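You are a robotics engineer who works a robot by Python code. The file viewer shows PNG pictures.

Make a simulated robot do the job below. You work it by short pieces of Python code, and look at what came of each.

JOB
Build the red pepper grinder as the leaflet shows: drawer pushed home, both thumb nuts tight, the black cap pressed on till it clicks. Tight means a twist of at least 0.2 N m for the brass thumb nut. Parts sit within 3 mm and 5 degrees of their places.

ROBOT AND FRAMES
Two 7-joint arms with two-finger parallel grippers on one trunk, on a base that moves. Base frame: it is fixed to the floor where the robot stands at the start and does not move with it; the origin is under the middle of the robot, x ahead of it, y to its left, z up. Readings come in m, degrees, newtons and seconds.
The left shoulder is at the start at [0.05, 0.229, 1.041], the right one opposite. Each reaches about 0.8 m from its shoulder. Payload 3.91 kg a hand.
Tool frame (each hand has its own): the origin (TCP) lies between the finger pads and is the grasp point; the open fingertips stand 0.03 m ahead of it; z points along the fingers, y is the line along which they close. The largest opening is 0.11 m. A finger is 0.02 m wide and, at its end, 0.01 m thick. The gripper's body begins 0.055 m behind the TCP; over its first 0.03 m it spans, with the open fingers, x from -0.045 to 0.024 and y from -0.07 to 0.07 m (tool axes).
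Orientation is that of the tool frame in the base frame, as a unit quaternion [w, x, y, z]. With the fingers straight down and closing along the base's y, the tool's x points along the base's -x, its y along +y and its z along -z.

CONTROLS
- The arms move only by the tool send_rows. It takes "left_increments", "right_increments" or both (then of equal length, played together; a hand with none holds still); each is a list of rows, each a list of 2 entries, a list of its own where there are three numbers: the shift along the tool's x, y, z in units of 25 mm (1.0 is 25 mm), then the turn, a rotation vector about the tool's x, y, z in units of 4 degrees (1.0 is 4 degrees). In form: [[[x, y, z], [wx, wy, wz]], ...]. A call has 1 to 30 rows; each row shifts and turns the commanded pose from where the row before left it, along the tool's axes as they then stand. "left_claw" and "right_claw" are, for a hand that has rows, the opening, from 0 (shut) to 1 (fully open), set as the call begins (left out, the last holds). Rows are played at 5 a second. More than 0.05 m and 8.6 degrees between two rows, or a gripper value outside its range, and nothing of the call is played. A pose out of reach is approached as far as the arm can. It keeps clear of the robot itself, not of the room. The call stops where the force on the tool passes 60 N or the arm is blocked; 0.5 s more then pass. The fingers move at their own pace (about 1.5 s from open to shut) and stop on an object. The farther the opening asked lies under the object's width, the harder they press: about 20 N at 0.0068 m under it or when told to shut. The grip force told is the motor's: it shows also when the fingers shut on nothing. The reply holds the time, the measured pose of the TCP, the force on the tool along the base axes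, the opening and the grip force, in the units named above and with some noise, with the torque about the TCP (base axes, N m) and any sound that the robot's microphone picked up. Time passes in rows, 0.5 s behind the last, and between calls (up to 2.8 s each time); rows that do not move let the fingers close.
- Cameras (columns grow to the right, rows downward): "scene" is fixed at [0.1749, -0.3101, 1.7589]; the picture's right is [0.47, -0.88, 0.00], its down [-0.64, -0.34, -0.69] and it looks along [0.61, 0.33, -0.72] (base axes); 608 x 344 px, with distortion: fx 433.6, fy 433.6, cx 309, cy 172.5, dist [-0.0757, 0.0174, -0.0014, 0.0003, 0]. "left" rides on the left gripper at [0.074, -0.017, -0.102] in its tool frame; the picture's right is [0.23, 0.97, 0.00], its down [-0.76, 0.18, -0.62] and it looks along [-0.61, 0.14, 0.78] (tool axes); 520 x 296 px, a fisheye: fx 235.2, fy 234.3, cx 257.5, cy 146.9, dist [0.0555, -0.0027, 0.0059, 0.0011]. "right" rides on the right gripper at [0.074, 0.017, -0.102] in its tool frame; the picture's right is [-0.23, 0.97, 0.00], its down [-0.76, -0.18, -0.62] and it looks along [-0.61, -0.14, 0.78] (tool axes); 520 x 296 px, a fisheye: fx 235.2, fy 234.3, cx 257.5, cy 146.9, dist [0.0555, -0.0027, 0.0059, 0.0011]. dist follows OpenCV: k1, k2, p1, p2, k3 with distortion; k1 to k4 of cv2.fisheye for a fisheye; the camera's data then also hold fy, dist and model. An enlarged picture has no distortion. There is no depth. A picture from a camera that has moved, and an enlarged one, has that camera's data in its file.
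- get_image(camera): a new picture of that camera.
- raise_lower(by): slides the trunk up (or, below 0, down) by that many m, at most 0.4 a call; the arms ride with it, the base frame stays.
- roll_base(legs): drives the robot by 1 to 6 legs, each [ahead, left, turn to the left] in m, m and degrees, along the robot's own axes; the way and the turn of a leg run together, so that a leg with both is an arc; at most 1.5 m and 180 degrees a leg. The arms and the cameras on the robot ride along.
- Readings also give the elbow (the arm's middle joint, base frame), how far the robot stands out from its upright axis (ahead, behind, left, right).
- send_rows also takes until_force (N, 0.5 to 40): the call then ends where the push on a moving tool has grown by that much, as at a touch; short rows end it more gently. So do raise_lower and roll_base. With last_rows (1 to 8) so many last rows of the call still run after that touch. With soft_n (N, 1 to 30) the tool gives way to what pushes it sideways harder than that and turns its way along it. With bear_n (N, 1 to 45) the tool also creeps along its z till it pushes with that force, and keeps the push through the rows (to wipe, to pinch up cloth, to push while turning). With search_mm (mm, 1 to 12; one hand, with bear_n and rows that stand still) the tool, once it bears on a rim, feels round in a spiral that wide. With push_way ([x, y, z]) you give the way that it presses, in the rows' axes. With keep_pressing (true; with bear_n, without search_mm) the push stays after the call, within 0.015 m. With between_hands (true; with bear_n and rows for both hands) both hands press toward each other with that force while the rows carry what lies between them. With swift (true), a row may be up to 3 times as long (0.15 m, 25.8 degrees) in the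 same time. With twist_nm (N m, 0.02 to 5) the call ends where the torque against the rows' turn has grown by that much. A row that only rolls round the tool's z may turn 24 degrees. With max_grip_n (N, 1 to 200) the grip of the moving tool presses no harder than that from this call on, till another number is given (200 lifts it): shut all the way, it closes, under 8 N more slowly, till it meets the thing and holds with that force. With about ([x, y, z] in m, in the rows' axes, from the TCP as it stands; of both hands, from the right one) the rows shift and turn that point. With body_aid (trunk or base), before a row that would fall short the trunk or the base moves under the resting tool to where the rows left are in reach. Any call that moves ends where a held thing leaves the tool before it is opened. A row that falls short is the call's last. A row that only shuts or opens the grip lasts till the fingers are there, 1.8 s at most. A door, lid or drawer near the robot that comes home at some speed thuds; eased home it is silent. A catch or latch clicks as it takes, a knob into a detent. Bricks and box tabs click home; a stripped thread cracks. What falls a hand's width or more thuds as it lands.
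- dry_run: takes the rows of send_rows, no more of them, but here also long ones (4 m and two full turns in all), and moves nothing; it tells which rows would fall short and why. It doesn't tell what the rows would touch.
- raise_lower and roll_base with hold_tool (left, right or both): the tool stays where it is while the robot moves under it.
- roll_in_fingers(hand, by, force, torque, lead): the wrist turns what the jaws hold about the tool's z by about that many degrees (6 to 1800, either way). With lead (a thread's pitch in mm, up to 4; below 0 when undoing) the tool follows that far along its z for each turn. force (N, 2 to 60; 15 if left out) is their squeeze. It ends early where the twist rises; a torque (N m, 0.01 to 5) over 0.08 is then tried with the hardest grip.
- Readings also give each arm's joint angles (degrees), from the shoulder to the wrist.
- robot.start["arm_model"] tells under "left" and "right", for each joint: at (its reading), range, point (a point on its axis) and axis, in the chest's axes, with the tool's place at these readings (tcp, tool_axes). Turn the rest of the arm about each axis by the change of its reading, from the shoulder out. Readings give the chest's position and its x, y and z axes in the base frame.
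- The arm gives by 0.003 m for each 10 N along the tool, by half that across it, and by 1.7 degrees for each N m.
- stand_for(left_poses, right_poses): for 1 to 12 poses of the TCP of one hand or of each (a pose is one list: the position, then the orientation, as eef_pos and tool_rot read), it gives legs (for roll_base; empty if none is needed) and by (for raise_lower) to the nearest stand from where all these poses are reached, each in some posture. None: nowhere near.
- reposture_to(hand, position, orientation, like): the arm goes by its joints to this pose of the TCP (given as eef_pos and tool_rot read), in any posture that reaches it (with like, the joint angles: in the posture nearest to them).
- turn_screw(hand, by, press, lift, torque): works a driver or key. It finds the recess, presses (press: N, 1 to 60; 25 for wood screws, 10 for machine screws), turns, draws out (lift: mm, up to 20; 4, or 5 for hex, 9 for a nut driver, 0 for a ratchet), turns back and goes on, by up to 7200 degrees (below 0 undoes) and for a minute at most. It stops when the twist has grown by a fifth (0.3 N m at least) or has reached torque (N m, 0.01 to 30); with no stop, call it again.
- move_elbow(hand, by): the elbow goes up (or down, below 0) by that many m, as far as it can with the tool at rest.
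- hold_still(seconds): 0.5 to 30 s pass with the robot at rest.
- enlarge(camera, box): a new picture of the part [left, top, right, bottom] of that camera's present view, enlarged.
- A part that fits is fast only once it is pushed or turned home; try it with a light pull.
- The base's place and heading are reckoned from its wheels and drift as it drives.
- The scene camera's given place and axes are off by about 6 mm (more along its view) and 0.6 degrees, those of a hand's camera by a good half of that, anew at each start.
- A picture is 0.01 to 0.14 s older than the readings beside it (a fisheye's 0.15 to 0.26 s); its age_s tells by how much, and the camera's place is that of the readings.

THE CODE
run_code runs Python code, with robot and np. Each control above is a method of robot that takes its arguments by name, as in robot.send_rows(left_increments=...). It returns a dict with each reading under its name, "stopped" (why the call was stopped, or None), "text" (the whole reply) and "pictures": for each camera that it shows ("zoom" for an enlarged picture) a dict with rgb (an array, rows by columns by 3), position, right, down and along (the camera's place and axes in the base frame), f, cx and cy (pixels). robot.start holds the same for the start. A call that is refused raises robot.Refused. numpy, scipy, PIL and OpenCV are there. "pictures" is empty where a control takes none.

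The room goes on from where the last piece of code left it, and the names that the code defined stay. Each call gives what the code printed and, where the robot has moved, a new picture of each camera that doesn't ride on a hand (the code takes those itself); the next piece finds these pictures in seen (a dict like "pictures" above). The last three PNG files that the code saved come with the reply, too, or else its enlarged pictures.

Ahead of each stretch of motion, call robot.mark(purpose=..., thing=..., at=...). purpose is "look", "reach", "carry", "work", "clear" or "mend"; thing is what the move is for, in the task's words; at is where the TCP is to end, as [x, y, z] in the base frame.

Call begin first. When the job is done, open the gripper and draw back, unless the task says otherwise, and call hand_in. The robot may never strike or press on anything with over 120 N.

Request:
begin()

```text
The code runs in /workdir/runs/start0.
t: 0.0
left_eef_pos: [0.3953, 0.1275, 1.2019]
left_tool_rot: [0.0, 0.0, 1.0, 0.0]
left_contact_force: [-0.3, 0.4, 0.5]
left_ft_torque: [0.02, 0.02, 0.0]
left_opening: 0.1102
left_gripper_force: 0.1
left_joint angles: [137.6, 25.8, -93.6, 76.5, -50.0, 115.2, -121.4]
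left_elbow: [0.2451, 0.3457, 1.2523]
right_eef_pos: [0.3286, -0.1262, 1.1578]
right_tool_rot: [-0.001, 0.0, 1.0, 0.0]
right_contact_force: [-0.1, 0.2, 0.9]
right_ft_torque: [0.01, -0.01, 0.0]
right_opening: 0.1101
right_gripper_force: 0.1
right_joint angles: [127.4, 33.5, -76.6, 98.9, -50.2, 115.2, -101.4]
right_elbow: [0.26, -0.386, 1.2081]
trunk travel left (down, up): [-0.261, 0.242]
robot x, y, heading: [0.0004, 0.0008, 0.1]
stands out: [0.443, 0.295, 0.41, 0.45]
chest position: [-0.0003, 0.0004, 1.041]
chest axes: [[1.0, 0.0, 0.0], [0.0, 1.0, 0.0], [0.0, 0.0, 1.0]]
at 0 s; pictures: scene
```

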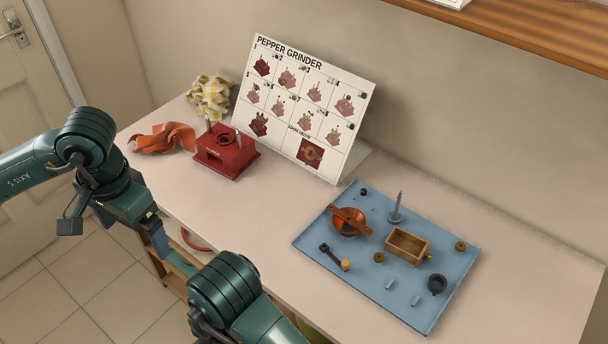

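```python
from PIL import Image
import cv2
def save(p,name,s=1):
    im=Image.fromarray(np.asarray(p['rgb']).astype(np.uint8))
    if s!=1: im=im.resize((int(im.width*s),int(im.height*s)),Image.LANCZOS)
    im.save(name)
r=robot.enlarge(camera='scene',box=[225,25,385,190]); z1=r['pictures']['zoom']; print(z1['rgb'].shape, {k:v for k,v in z1.items() if k!='rgb'}); save(z1,'a.png')
r=robot.enlarge(camera='scene',box=[285,170,490,340]); z2=r['pictures']['zoom']; save(z2,'b.png')
r=robot.enlarge(camera='scene',box=[180,100,280,190]); z3=r['pictures']['zoom']; save(z3,'c.png')
print(r['text'])
print(robot.start.keys()); print(robot.start['arm_model'])
```

```text
(346, 608, 3) {'position': array([ 0.1749, -0.3101,  1.7589]), 'right': array([ 0.4716, -0.8818,  0.    ]), 'down': array([-0.6384, -0.3414, -0.6899]), 'along': array([ 0.6083,  0.3254, -0.7239]), 'f': 899.8, 'cx': 312.5, 'cy': 308.9, 'age_s': 0.046}
3.81 times; it has an f, cx and cy of its own
dict_keys(['stopped', 'text', 't', 'left_eef_pos', 'left_tool_rot', 'left_contact_force', 'left_ft_torque', 'left_opening', 'left_gripper_force', 'left_joint angles', 'left_elbow', 'right_eef_pos', 'right_tool_rot', 'right_contact_force', 'right_ft_torque', 'right_opening', 'right_gripper_force', 'right_joint angles', 'right_elbow', 'trunk travel left (down, up)', 'robot x, y, heading', 'stands out', 'chest position', 'chest axes', 'pictures', 'arm_model'])
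{'left': {'at': [137.65, 25.82, -93.65, 76.51, -50.01, 115.16, -121.41], 'range': [[-66.0, 170.0], [-23.0, 147.0], [-147.0, 147.0], [2.0, 144.0], [-164.0, 164.0], [-115.0, 115.0], [-172.0, 172.0]], 'point': [[0.05, 0.1646, 0.0], [0.05, 0.229, 0.0], [0.1064, 0.2695, 0.0619], [0.2448, 0.3461, 0.2118], [0.3003, 0.2846, 0.2643], [0.3966, 0.1271, 0.3512], [0.3966, 0.1271, 0.2962]], 'axis': [[0.0, -1.0, 0.0], [-0.739, 0.0, 0.6737], [-0.6064, -0.4356, -0.6653], [0.7189, 0.0573, -0.6928], [-0.472, 0.772, -0.4259], [0.853, 0.5219, 0.0007], [-0.001, 0.0003, 1.0]], 'slides': [False, False, False, False, False, False, False], 'tcp': [0.3968, 0.1271, 0.1612], 'tool_axes': [[-1.0, -0.0008, -0.001], [-0.0008, 1.0, -0.0003], [0.001, -0.0003, -1.0]]}, 'right': {'at': [127.4, 33.52, -76.55, 98.86, -50.18, 115.16, -101.44], 'range': [[-66.0, 170.0], [-23.0, 147.0], [-147.0, 147.0], [2.0, 144.0], [-164.0, 164.0], [-115.0, 115.0], [-172.0, 172.0]], 'point': [[0.05, -0.1646, 0.0], [0.05, -0.229, 0.0], [0.1116, -0.2804, 0.0471], [0.261, -0.384, 0.1672], [0.2922, -0.3073, 0.2198], [0.329, -0.1265, 0.3068], [0.329, -0.1264, 0.2518]], 'axis': [[0.0, -1.0, 0.0], [0.6074, 0.0, -0.7944], [0.6623, -0.5523, 0.5064], [-0.6928, -0.1939, 0.6946], [0.18, 0.8862, 0.4269], [-0.98, 0.199, 0.0001], [0.0003, 0.0019, -1.0]], 'slides': [False, False, False, False, False, False, False], 'tcp': [0.329, -0.1262, 0.1168], 'tool_axes': [[-1.0, 0.0006, -0.0003], [0.0006, 1.0, 0.0019], [0.0003, 0.0019, -1.0]]}}
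at 0 s; pictures: a.png, b.png, c.png
```

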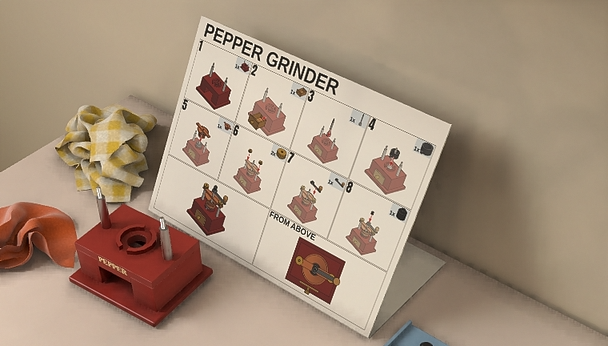

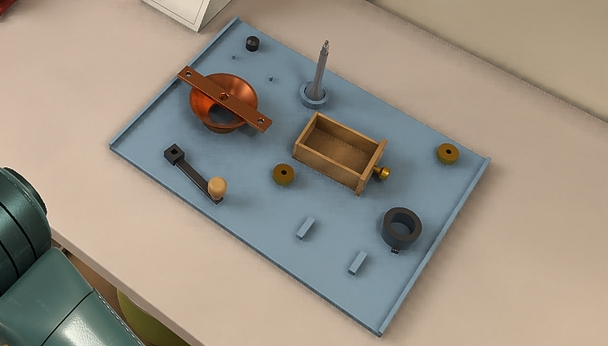

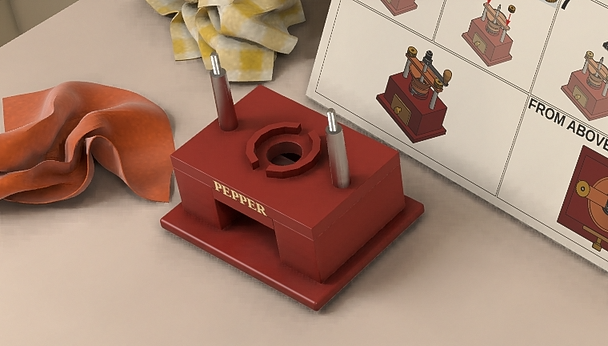

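```python
def zoom(cam,box):
    return robot.enlarge(camera=cam,box=box)['pictures']['zoom']
zs=[]
for i,b in enumerate([[245,42,310,97],[300,72,365,127],[235,72,300,127]]):
    z=zoom('scene',b); zs.append(z); save(z,f'{"abc"[i]}.png',2)
```

```text
at 0 s; pictures: a.png, b.png, c.png
```

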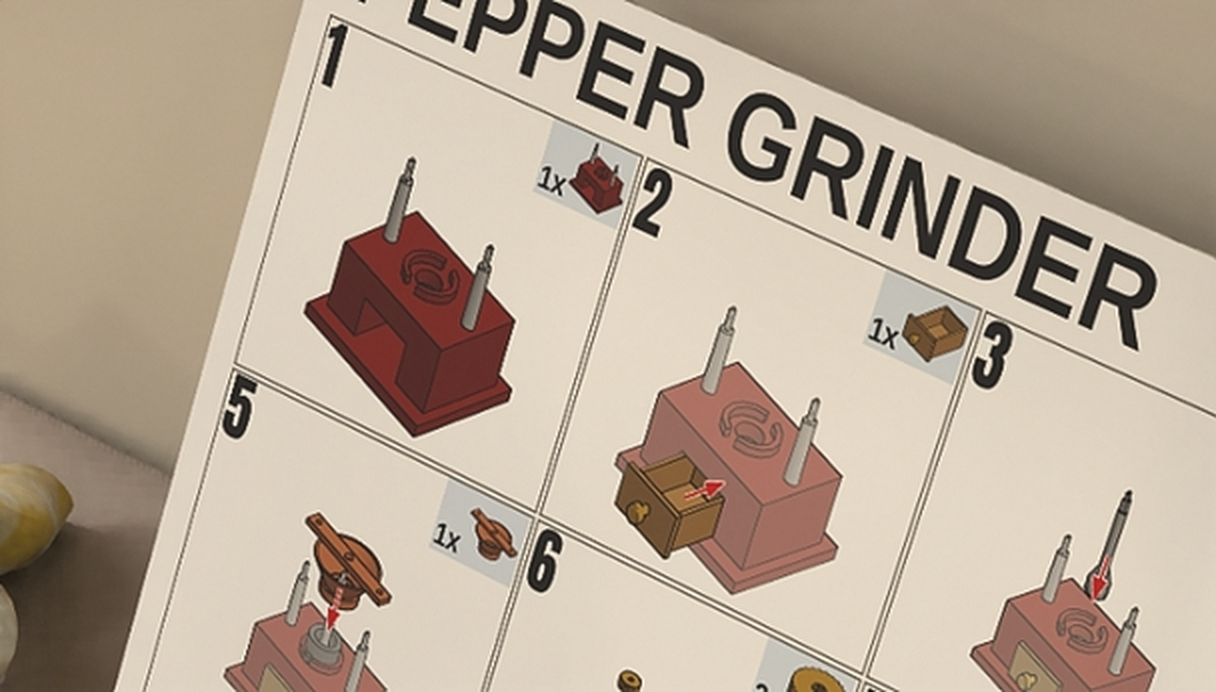

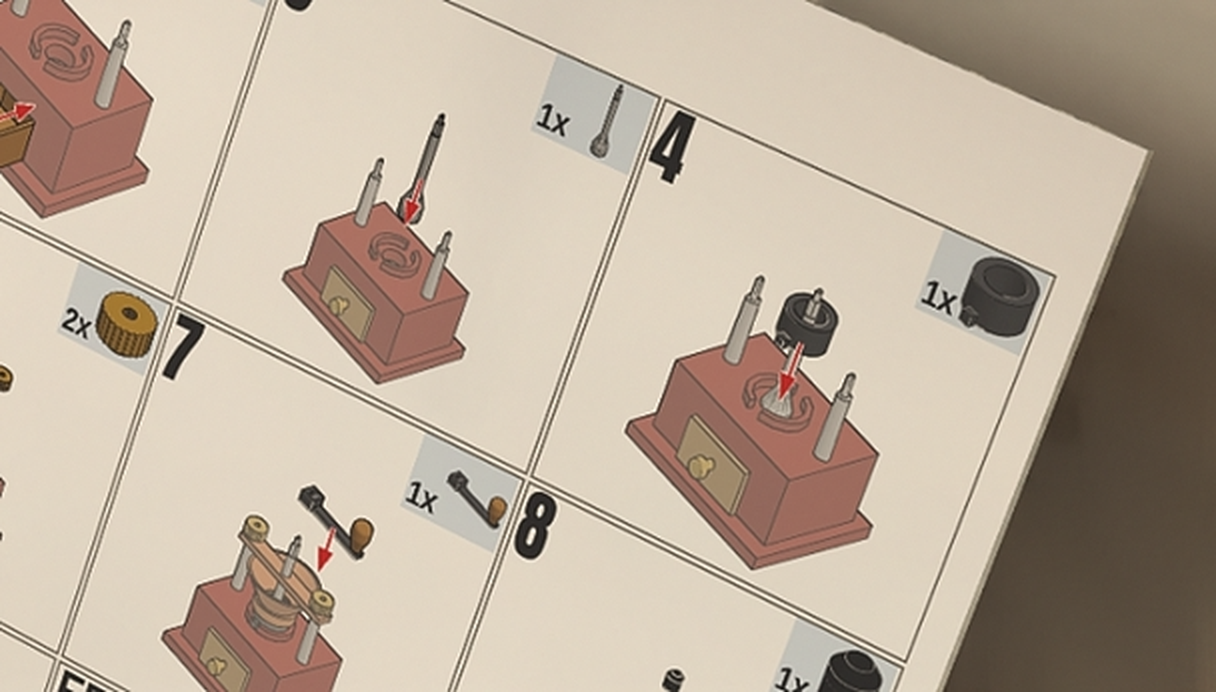

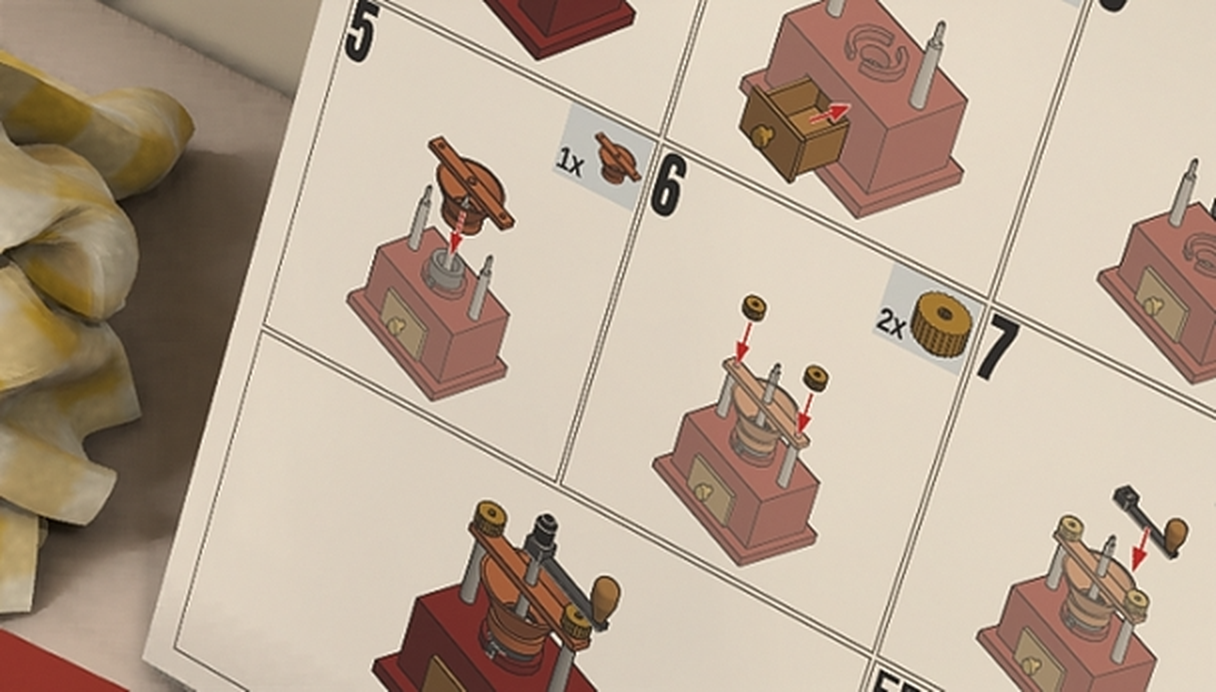

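```python
for i,b in enumerate([[288,100,353,155],[230,100,295,150],[280,125,345,180]]):
    z=zoom('scene',b); zs.append(z); save(z,f'{"abc"[i]}.png',2)
```

```text
at 0 s; pictures: a.png, b.png, c.png
```

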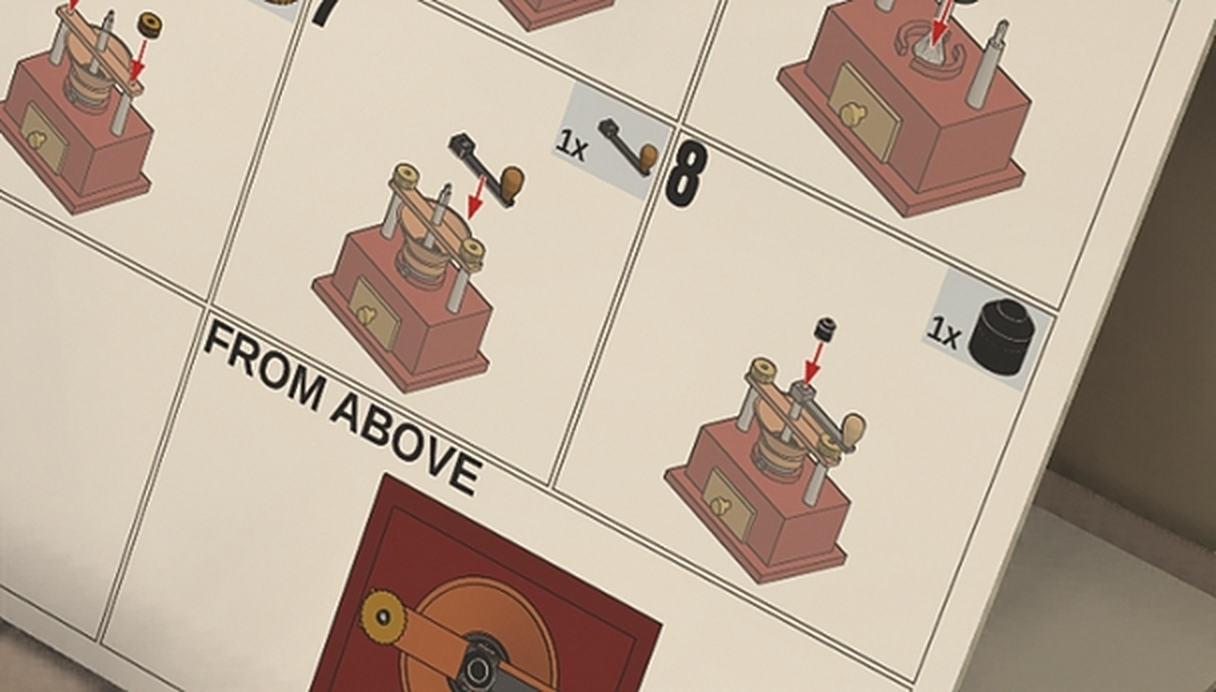

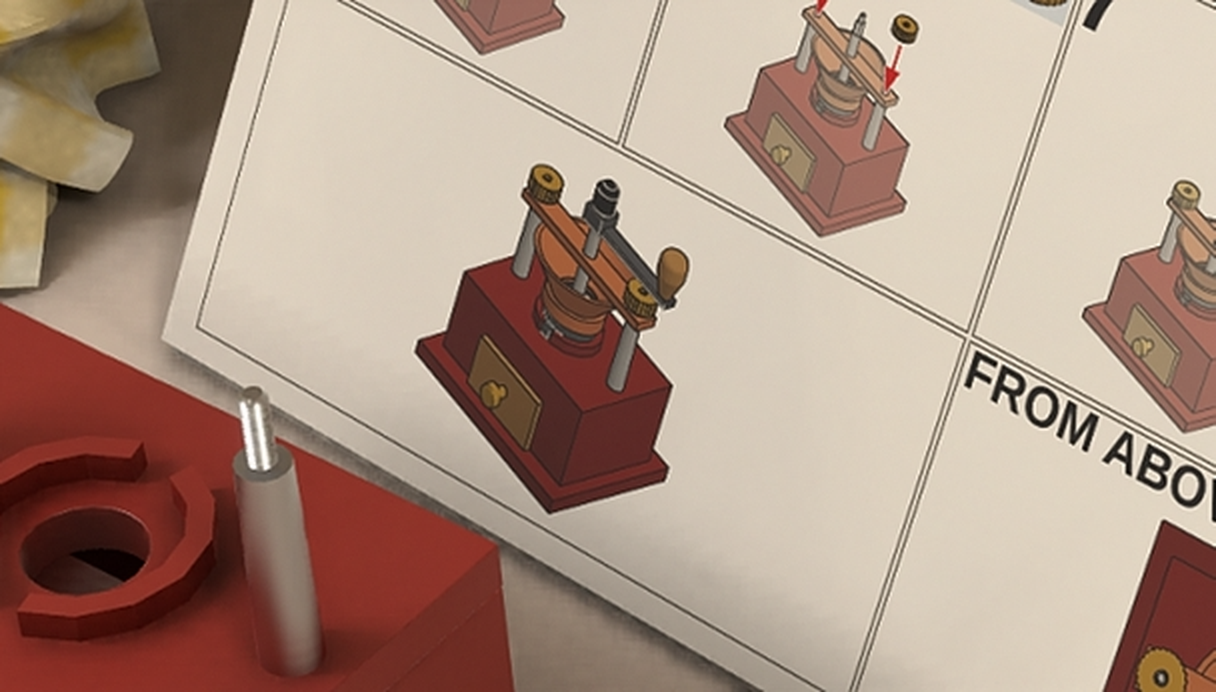

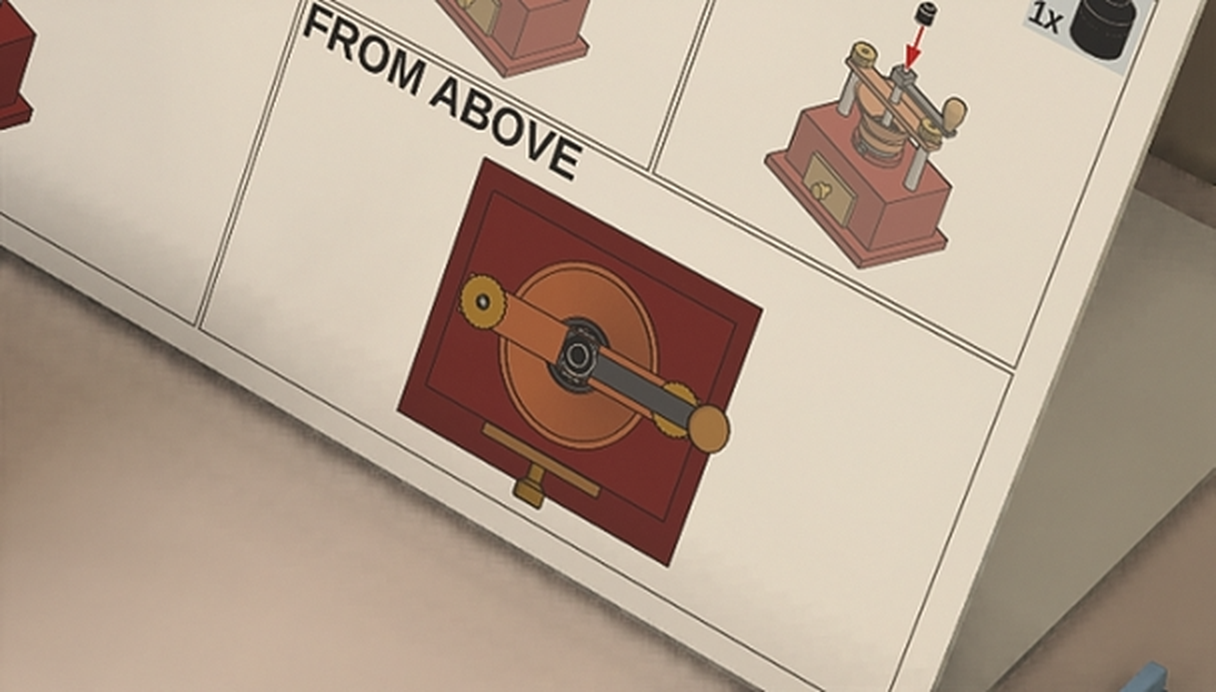

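```python
zt=[]
for i,b in enumerate([[315,180,415,245],[370,215,470,275],[305,230,405,290]]):
    z=zoom('scene',b); zt.append(z); save(z,f'{"abc"[i]}.png',2); print(z['f'],z['cx'],z['cy'],z['rgb'].shape)
```

```text
2283.5 6.9 -39.5 (346, 608, 3)
2433.2 -326.1 -239.1 (346, 608, 3)
2453.8 40.9 -326.3 (346, 608, 3)
at 0 s; pictures: a.png, b.png, c.png
```

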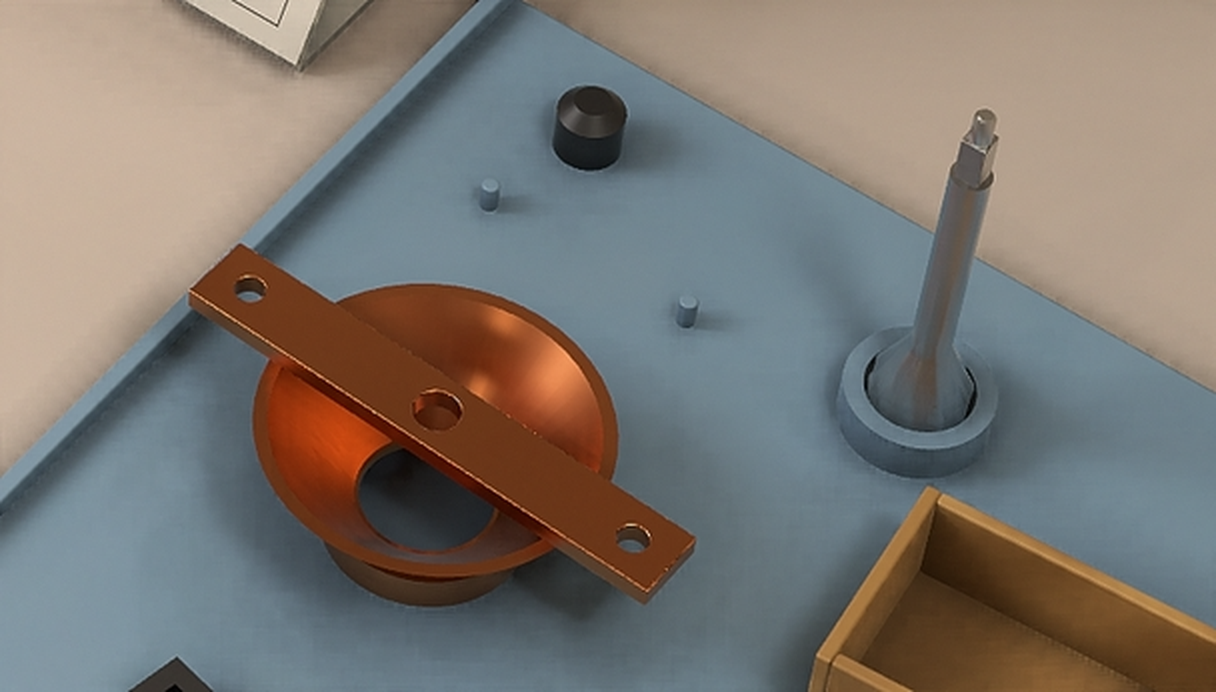

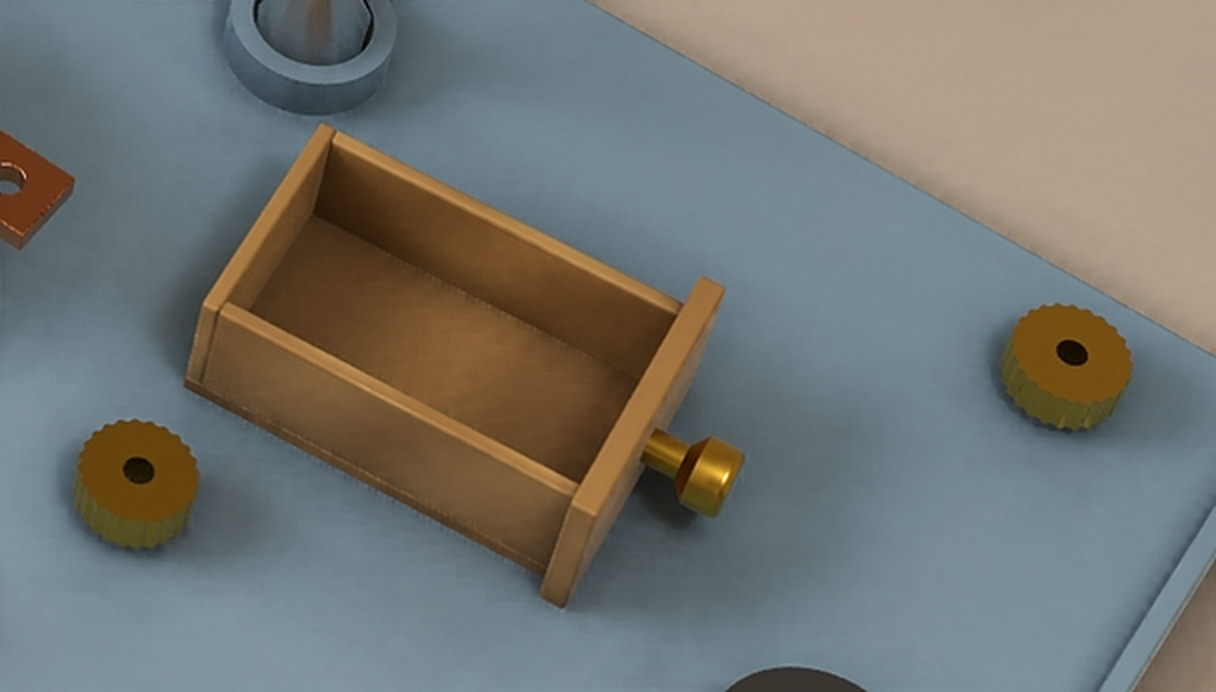

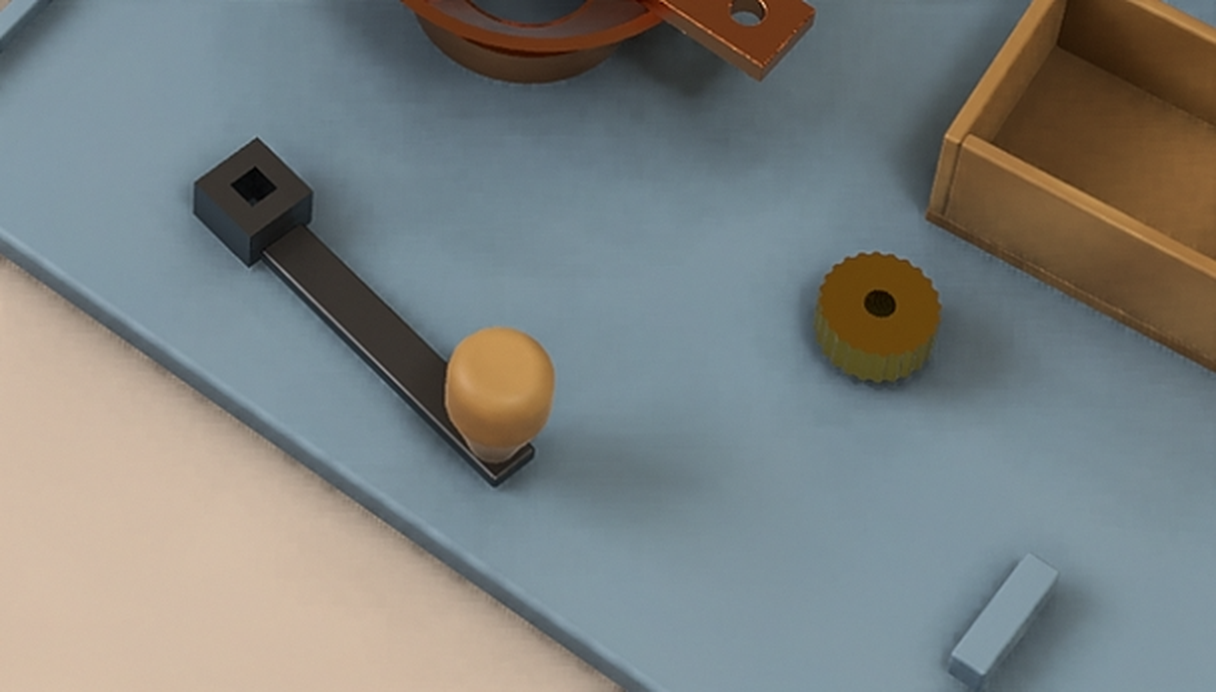

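```python
z=zoom('scene',[375,260,475,320]); zt.append(z); save(z,'a.png',2)
pl=robot.get_image(camera='left')['pictures']['left']; pr=robot.get_image(camera='right')['pictures']['right']
save(pl,'b.png',2); save(pr,'c.png',2)
print({k:v for k,v in pl.items() if k!='rgb'});print({k:v for k,v in pr.items() if k!='rgb'})
print({k:v for k,v in robot.start['pictures']['scene'].items() if k!='rgb'})
```

```text
{'position': array([0.323 , 0.1108, 1.3027]), 'right': array([-2.275e-01,  9.738e-01, -7.000e-04]), 'down': array([0.7604, 0.1781, 0.6246]), 'along': array([ 0.6083,  0.1415, -0.781 ]), 'f': 235.2, 'cx': 257.5, 'cy': 146.9, 'fy': 234.3, 'dist': array([ 0.0555, -0.0027,  0.0059,  0.0011]), 'model': 'fisheye', 'age_s': 0.188}
{'position': array([ 0.2544, -0.109 ,  1.2596]), 'right': array([0.2283, 0.9736, 0.0038]), 'down': array([ 0.7606, -0.1807,  0.6236]), 'along': array([ 0.6077, -0.1395, -0.7817]), 'f': 235.2, 'cx': 257.5, 'cy': 146.9, 'fy': 234.3, 'dist': array([ 0.0555, -0.0027,  0.0059,  0.0011]), 'model': 'fisheye', 'age_s': 0.222}
{'position': array([ 0.1749, -0.3101,  1.7589]), 'right': array([ 0.4716, -0.8818,  0.    ]), 'down': array([-0.6384, -0.3414, -0.6899]), 'along': array([ 0.6083,  0.3254, -0.7239]), 'f': 433.6, 'cx': 309.0, 'cy': 172.5, 'fy': 433.6, 'dist': array([-0.0757,  0.0174, -0.0014,  0.0003,  0.    ]), 'model': 'radial', 'age_s': 0.046}
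at 0 s; pictures: a.png, b.png, c.png
```

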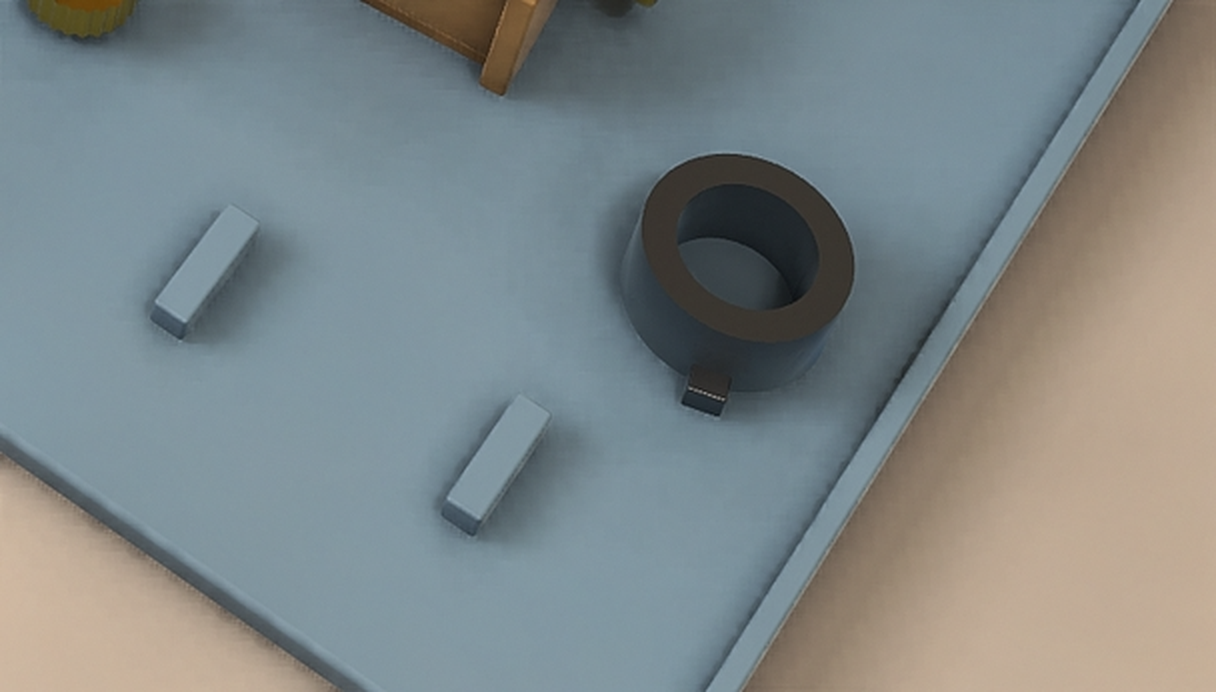

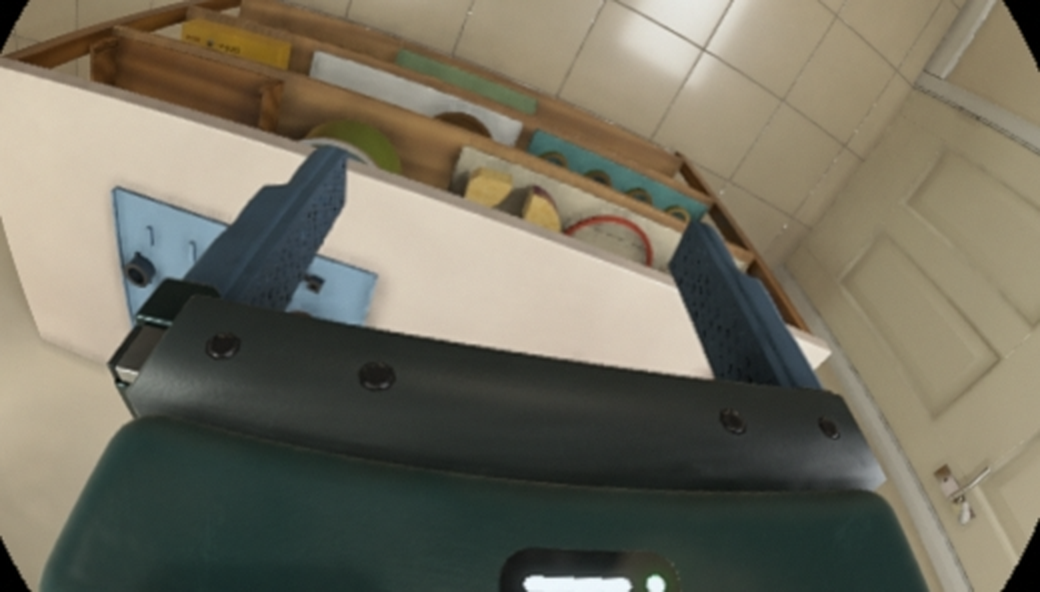

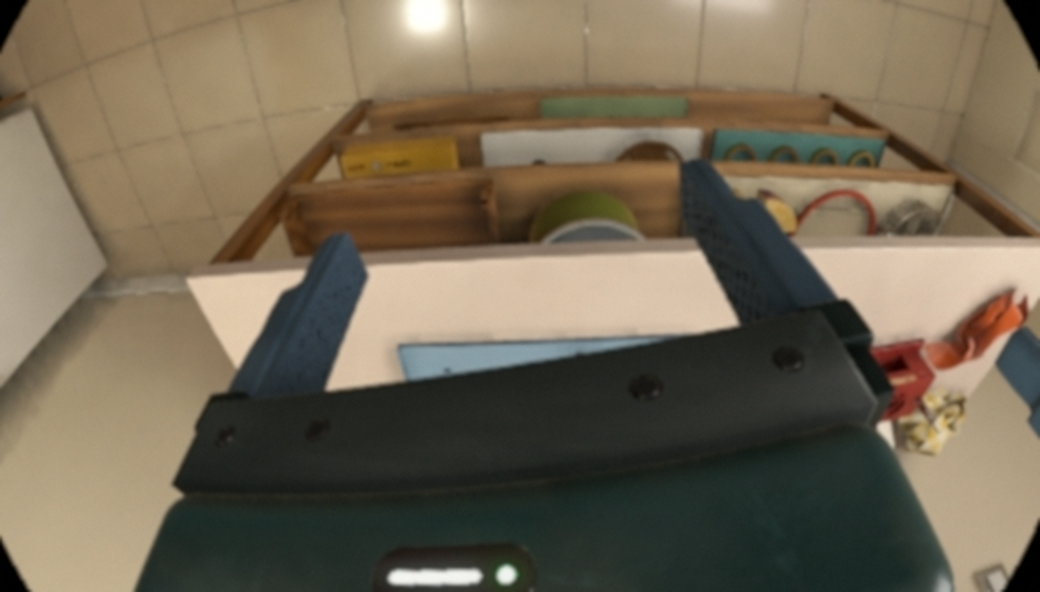

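```python
from scipy.spatial.transform import Rotation as Ro, Slerp
from scipy.optimize import least_squares
np.set_printoptions(precision=4,suppress=True,linewidth=150)
def camR(p): return np.array([p['right'],p['down'],p['along']]).T
def ray(p,uv,s=1):
    # uv in picture saved with scale s
    u=(uv[0]+0.5)/s-0.5; v=(uv[1]+0.5)/s-0.5
    K=np.array([[p['f'],0,p['cx']],[0,p.get('fy',p['f']),p['cy']],[0,0,1]],float)
    pt=np.array([[[u,v]]],float)
    m=p.get('model')
    if m=='fisheye': x=cv2.fisheye.undistortPoints(pt,K,np.array(p['dist'],float))[0,0]
    elif m=='radial': x=cv2.undistortPoints(pt,K,np.array(p['dist'],float))[0,0]
    else: x=[(u-K[0,2])/K[0,0],(v-K[1,2])/K[1,1]]
    d=camR(p)@np.array([x[0],x[1],1.]); return np.array(p['position'],float),d/np.linalg.norm(d)
def proj(p,X,s=1):
    X=np.atleast_2d(np.array(X,float)); c=(X-p['position'])@camR(p)
    K=np.array([[p['f'],0,p['cx']],[0,p.get('fy',p['f']),p['cy']],[0,0,1]],float); m=p.get('model')
    if m=='fisheye': uv=cv2.fisheye.projectPoints(c[:,None,:],np.zeros(3),np.zeros(3),K,np.array(p['dist'],float))[0][:,0]
    elif m=='radial': uv=cv2.projectPoints(c[:,None,:],np.zeros(3),np.zeros(3),K,np.array(p['dist'],float))[0][:,0]
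    else: uv=np.stack([c[:,0]/c[:,2]*K[0,0]+K[0,2],c[:,1]/c[:,2]*K[1,1]+K[1,2]],1)
    return (uv+0.5)*s-0.5
def atz(p,uv,z,s=1):
    o,d=ray(p,uv,s); return o+d*(z-o[2])/d[2]
def tri(rs):
    A=np.zeros((3,3));b=np.zeros(3)
    for o,d in rs:
        M=np.eye(3)-np.outer(d,d);A+=M;b+=M@o
    X=np.linalg.solve(A,b); return X,[round(float(np.linalg.norm(np.cross(X-o,d)))*1000,1) for o,d in rs]
zl1=zoom('left',[40,80,200,170]); save(zl1,'a.png',2)
zr1=zoom('right',[400,140,520,240]); save(zr1,'b.png',2)
save(z2,'c.png',2)
print(zl1['rgb'].shape)
```

```text
(520, 520, 3)
at 0 s; pictures: a.png, b.png, c.png
```

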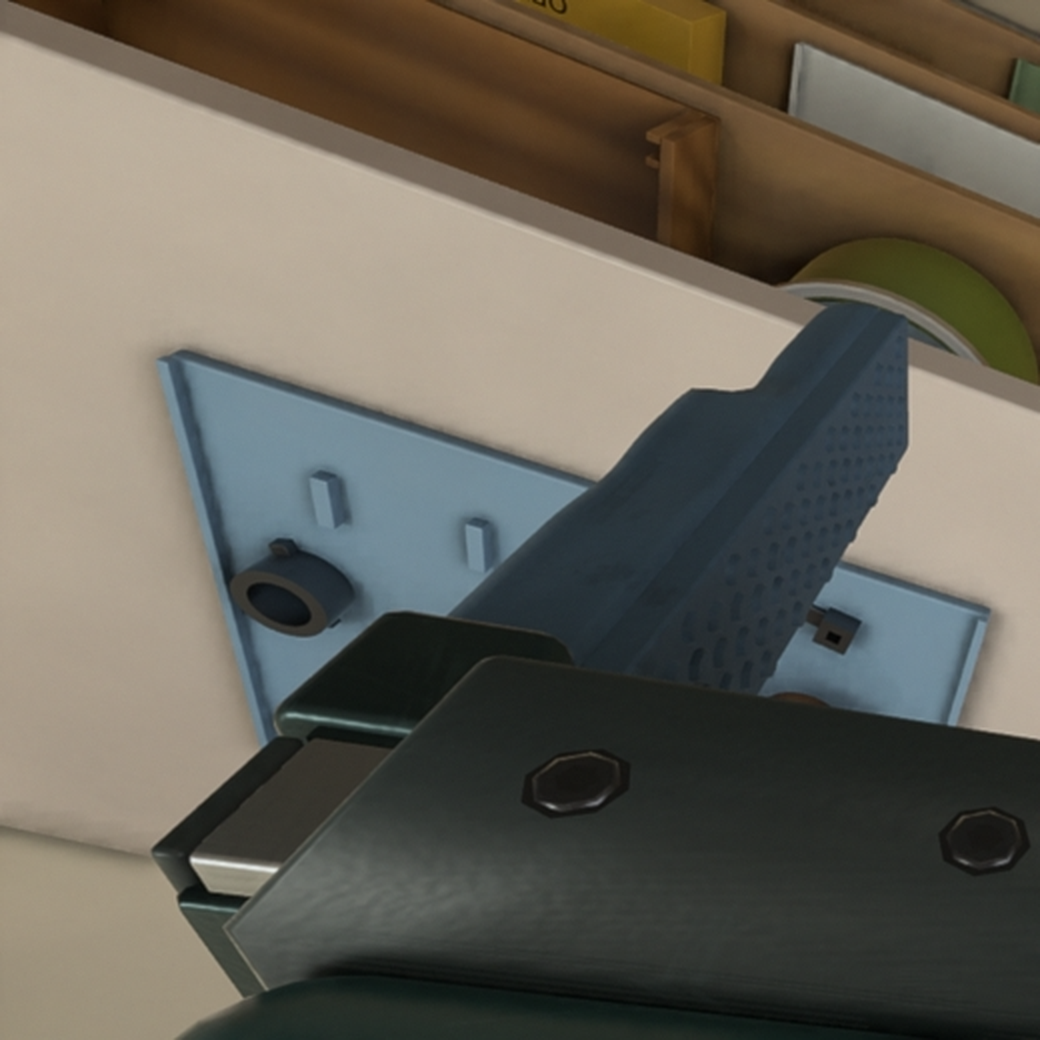

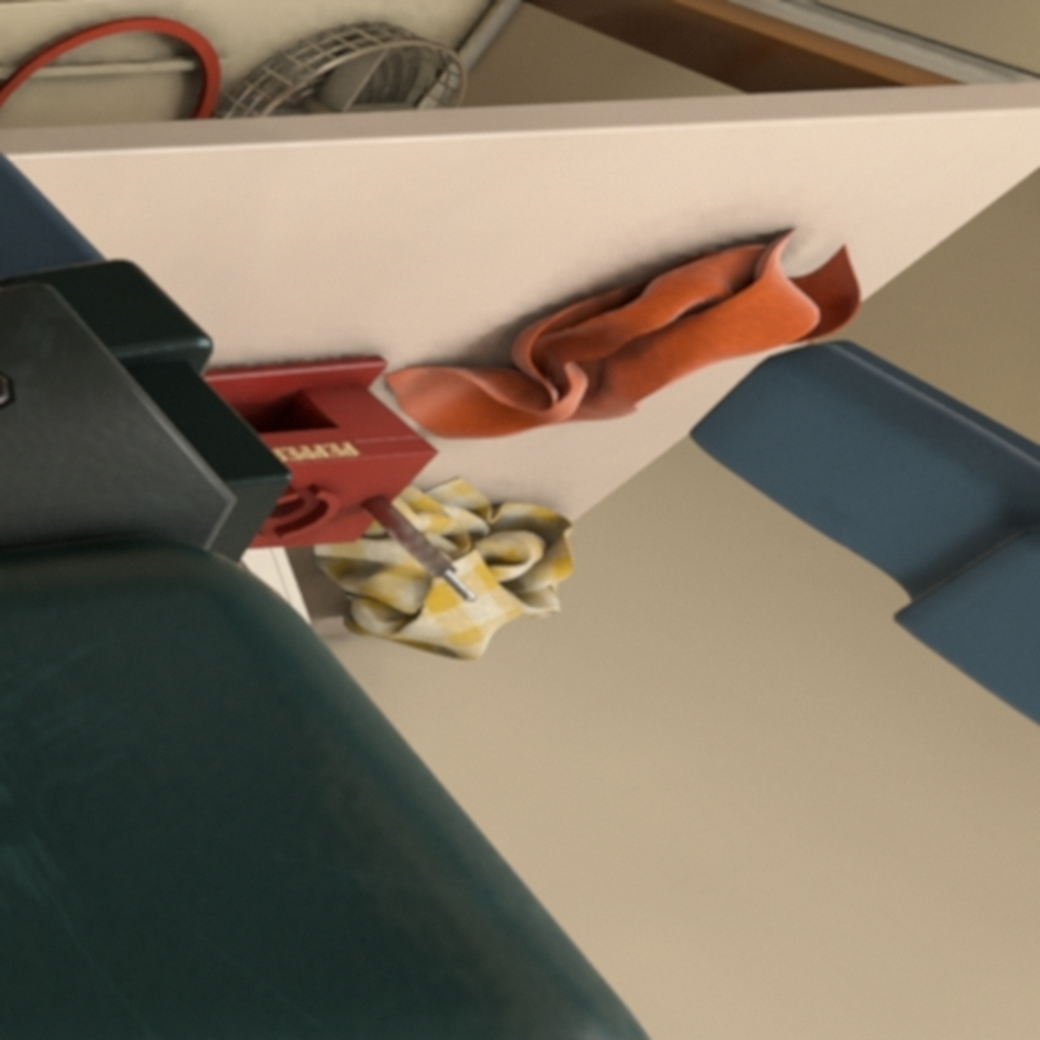

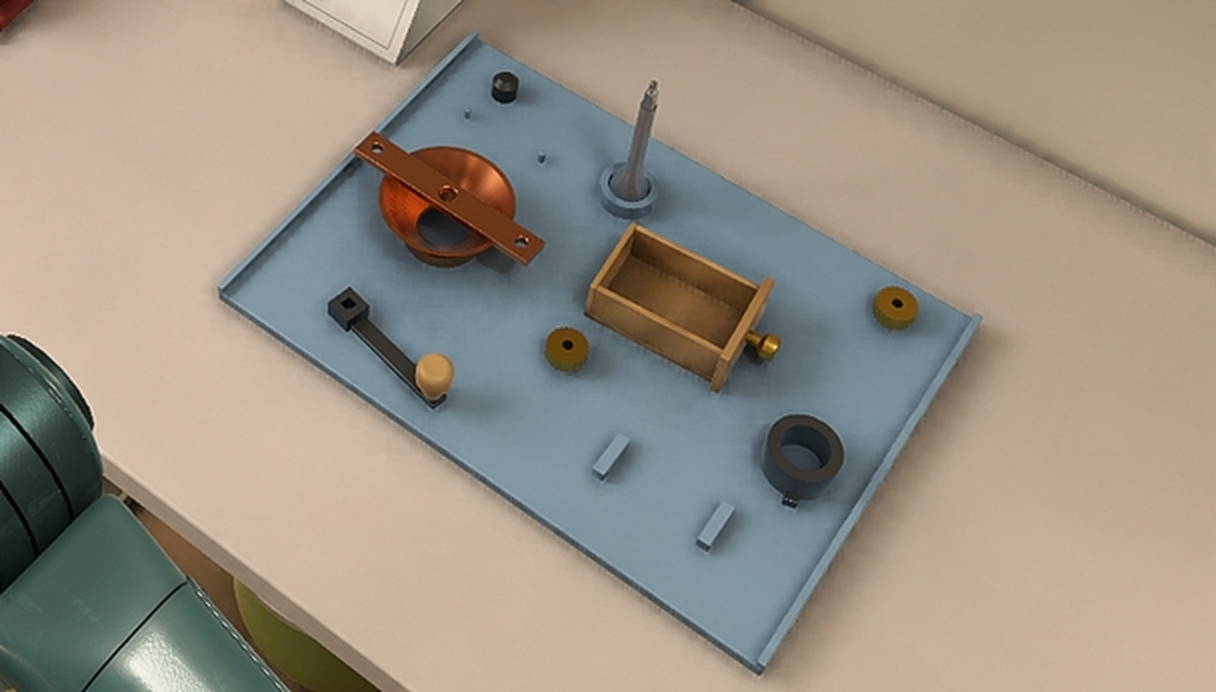

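```python
print('crank hole',tri([ray(zl1,(833,637),2),ray(zt[2],(254,185),2)]))
print('ring top c',tri([ray(zl1,(279,603),2),ray(zt[3],(748,247),2)]))
print('block1 top',tri([ray(zl1,(321,503),2),ray(zt[3],(497,457),2)]))
print('block2 top',tri([ray(zl1,(474,548),2),ray(zt[3],(207,263),2)]))
print('tray corner bottom R',tri([ray(zl1,(181,350),2),ray(z2,(761,675),2)]))
print('tray corner bottom L',tri([ray(zl1,(991,609),2),ray(z2,(220,298),2)]))
print('post top',tri([ray(zr1,(471,598),2),ray(z3,(214,55))]))
print('body corner top',tri([ray(zr1,(437,452),2),ray(z3,(171,155))]))
print('base corner top',tri([ray(zr1,(387,364),2),ray(z3,(160,220))]))
```

```text
crank hole (array([ 0.7237, -0.0585,  0.8557]), [4.4, 4.4])
ring top c (array([ 0.7554, -0.3374,  0.866 ]), [2.5, 2.5])
block1 top (array([ 0.6933, -0.3063,  0.8535]), [2.2, 2.2])
block2 top (array([ 0.7063, -0.239 ,  0.8529]), [2.9, 2.9])
tray corner bottom R (array([ 0.6291, -0.3559,  0.838 ]), [1.8, 1.8])
tray corner bottom L (array([0.7009, 0.0217, 0.8351]), [4.5, 4.5])
post top (array([0.904 , 0.4194, 0.9687]), [1.2, 1.2])
body corner top (array([0.8559, 0.4391, 0.8966]), [0.9, 0.9])
base corner top (array([0.8372, 0.4491, 0.8375]), [0.6, 0.6])
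at 0 s; pictures: none, as the robot has not moved
```

```python
S=robot.start['pictures']['scene']
T=0.833
for n,uv in dict(e1=(160,208),e2=(190,232),e3=(270,292),e4=(335,342),farleft=(186,92),wall1=(380,150),wall2=(603,266),right=(578,343),leaf1=(232,125),leaf2=(335,185),leaf3=(372,150),rag=(195,152),rag2=(130,148)).items():
    print(n,atz(S,uv,T))
for n,uv in dict(a=(220,298),b=(761,675),c=(980,325),d=(476,40)).items(): print('tray',n,atz(z2,uv,T,2))
for n,uv in dict(a=(160,220),b=(317,304),c=(425,207)).items(): print('base',n,atz(z3,uv,T+.008))
for n,uv in dict(a=(171,155),b=(313,228),c=(399,153),d=(261,85),hole=(284,153),p1=(229,126),p2=(341,183)).items(): print('top',n,atz(z3,uv,.897))
print('table edge by right cam',atz(pr,(190,277),T,2),atz(pr,(690,248),T,2),atz(pr,(1030,247),T,2))
print('table edge by left cam',atz(pl,(0,67),T,2),atz(pl,(400,186),T,2),atz(pl,(828,352),T,2))
save(S,'a.png',2)
print(robot.start['text'])
```

```text
e1 [0.6393 0.4049 0.833 ]
e2 [0.615  0.2798 0.833 ]
e3 [0.5676 0.0039 0.833 ]
e4 [ 0.5314 -0.1833  0.833 ]
farleft [1.0976 0.6884 0.833 ]
wall1 [ 1.1422 -0.043   0.833 ]
wall2 [ 1.0143 -0.7015  0.833 ]
right [ 0.7735 -0.663   0.833 ]
leaf1 [1.024  0.4327 0.833 ]
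leaf2 [0.9444 0.0169 0.833 ]
leaf3 [ 1.1304 -0.021   0.833 ]
rag [0.8633 0.4598 0.833 ]
rag2 [0.78   0.6552 0.833 ]
tray a [0.7071 0.0248 0.833 ]
tray b [ 0.6336 -0.3559  0.833 ]
tray c [ 0.9165 -0.4101  0.833 ]
tray d [ 0.9911 -0.0289  0.833 ]
base a [0.835  0.4456 0.841 ]
base b [0.8189 0.2832 0.841 ]
base c [0.9468 0.2681 0.841 ]
top a [0.8559 0.4379 0.897 ]
top b [0.8415 0.294  0.897 ]
top c [0.9413 0.2832 0.897 ]
top d [0.9576 0.4269 0.897 ]
top hole [0.8992 0.3619 0.897 ]
top p1 [0.9047 0.419  0.897 ]
top p2 [0.8918 0.3035 0.897 ]
table edge by right cam [ 0.4607 -0.5881  0.833 ] [0.5664 0.0202 0.833 ] [0.6809 0.63   0.833 ]
table edge by left cam [ 0.4709 -0.546   0.833 ] [0.5677 0.0361 0.833 ] [0.6904 0.7269 0.833 ]
t: 0.0
left_eef_pos: [0.3953, 0.1275, 1.2019]
left_tool_rot: [0.0, 0.0, 1.0, 0.0]
left_contact_force: [-0.3, 0.4, 0.5]
left_ft_torque: [0.02, 0.02, 0.0]
left_opening: 0.1102
left_gripper_force: 0.1
left_joint angles: [137.6, 25.8, -93.6, 76.5, -50.0, 115.2, -121.4]
left_elbow: [0.2451, 0.3457, 1.2523]
right_eef_pos: [0.3286, -0.1262, 1.1578]
right_tool_rot: [-0.001, 0.0, 1.0, 0.0]
right_contact_force: [-0.1, 0.2, 0.9]
right_ft_torque: [0.01, -0.01, 0.0]
right_opening: 0.1101
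right_gripper_force: 0.1
right_joint angles: [127.4, 33.5, -76.6, 98.9, -50.2, 115.2, -101.4]
right_elbow: [0.26, -0.386, 1.2081]
trunk travel left (down, up): [-0.261, 0.242]
robot x, y, heading: [0.0004, 0.0008, 0.1]
stands out: [0.443, 0.295, 0.41, 0.45]
chest position: [-0.0003, 0.0004, 1.041]
chest axes: [[1.0, 0.0, 0.0], [0.0, 1.0, 0.0], [0.0, 0.0, 1.0]]
at 0 s; pictures: a.png
```

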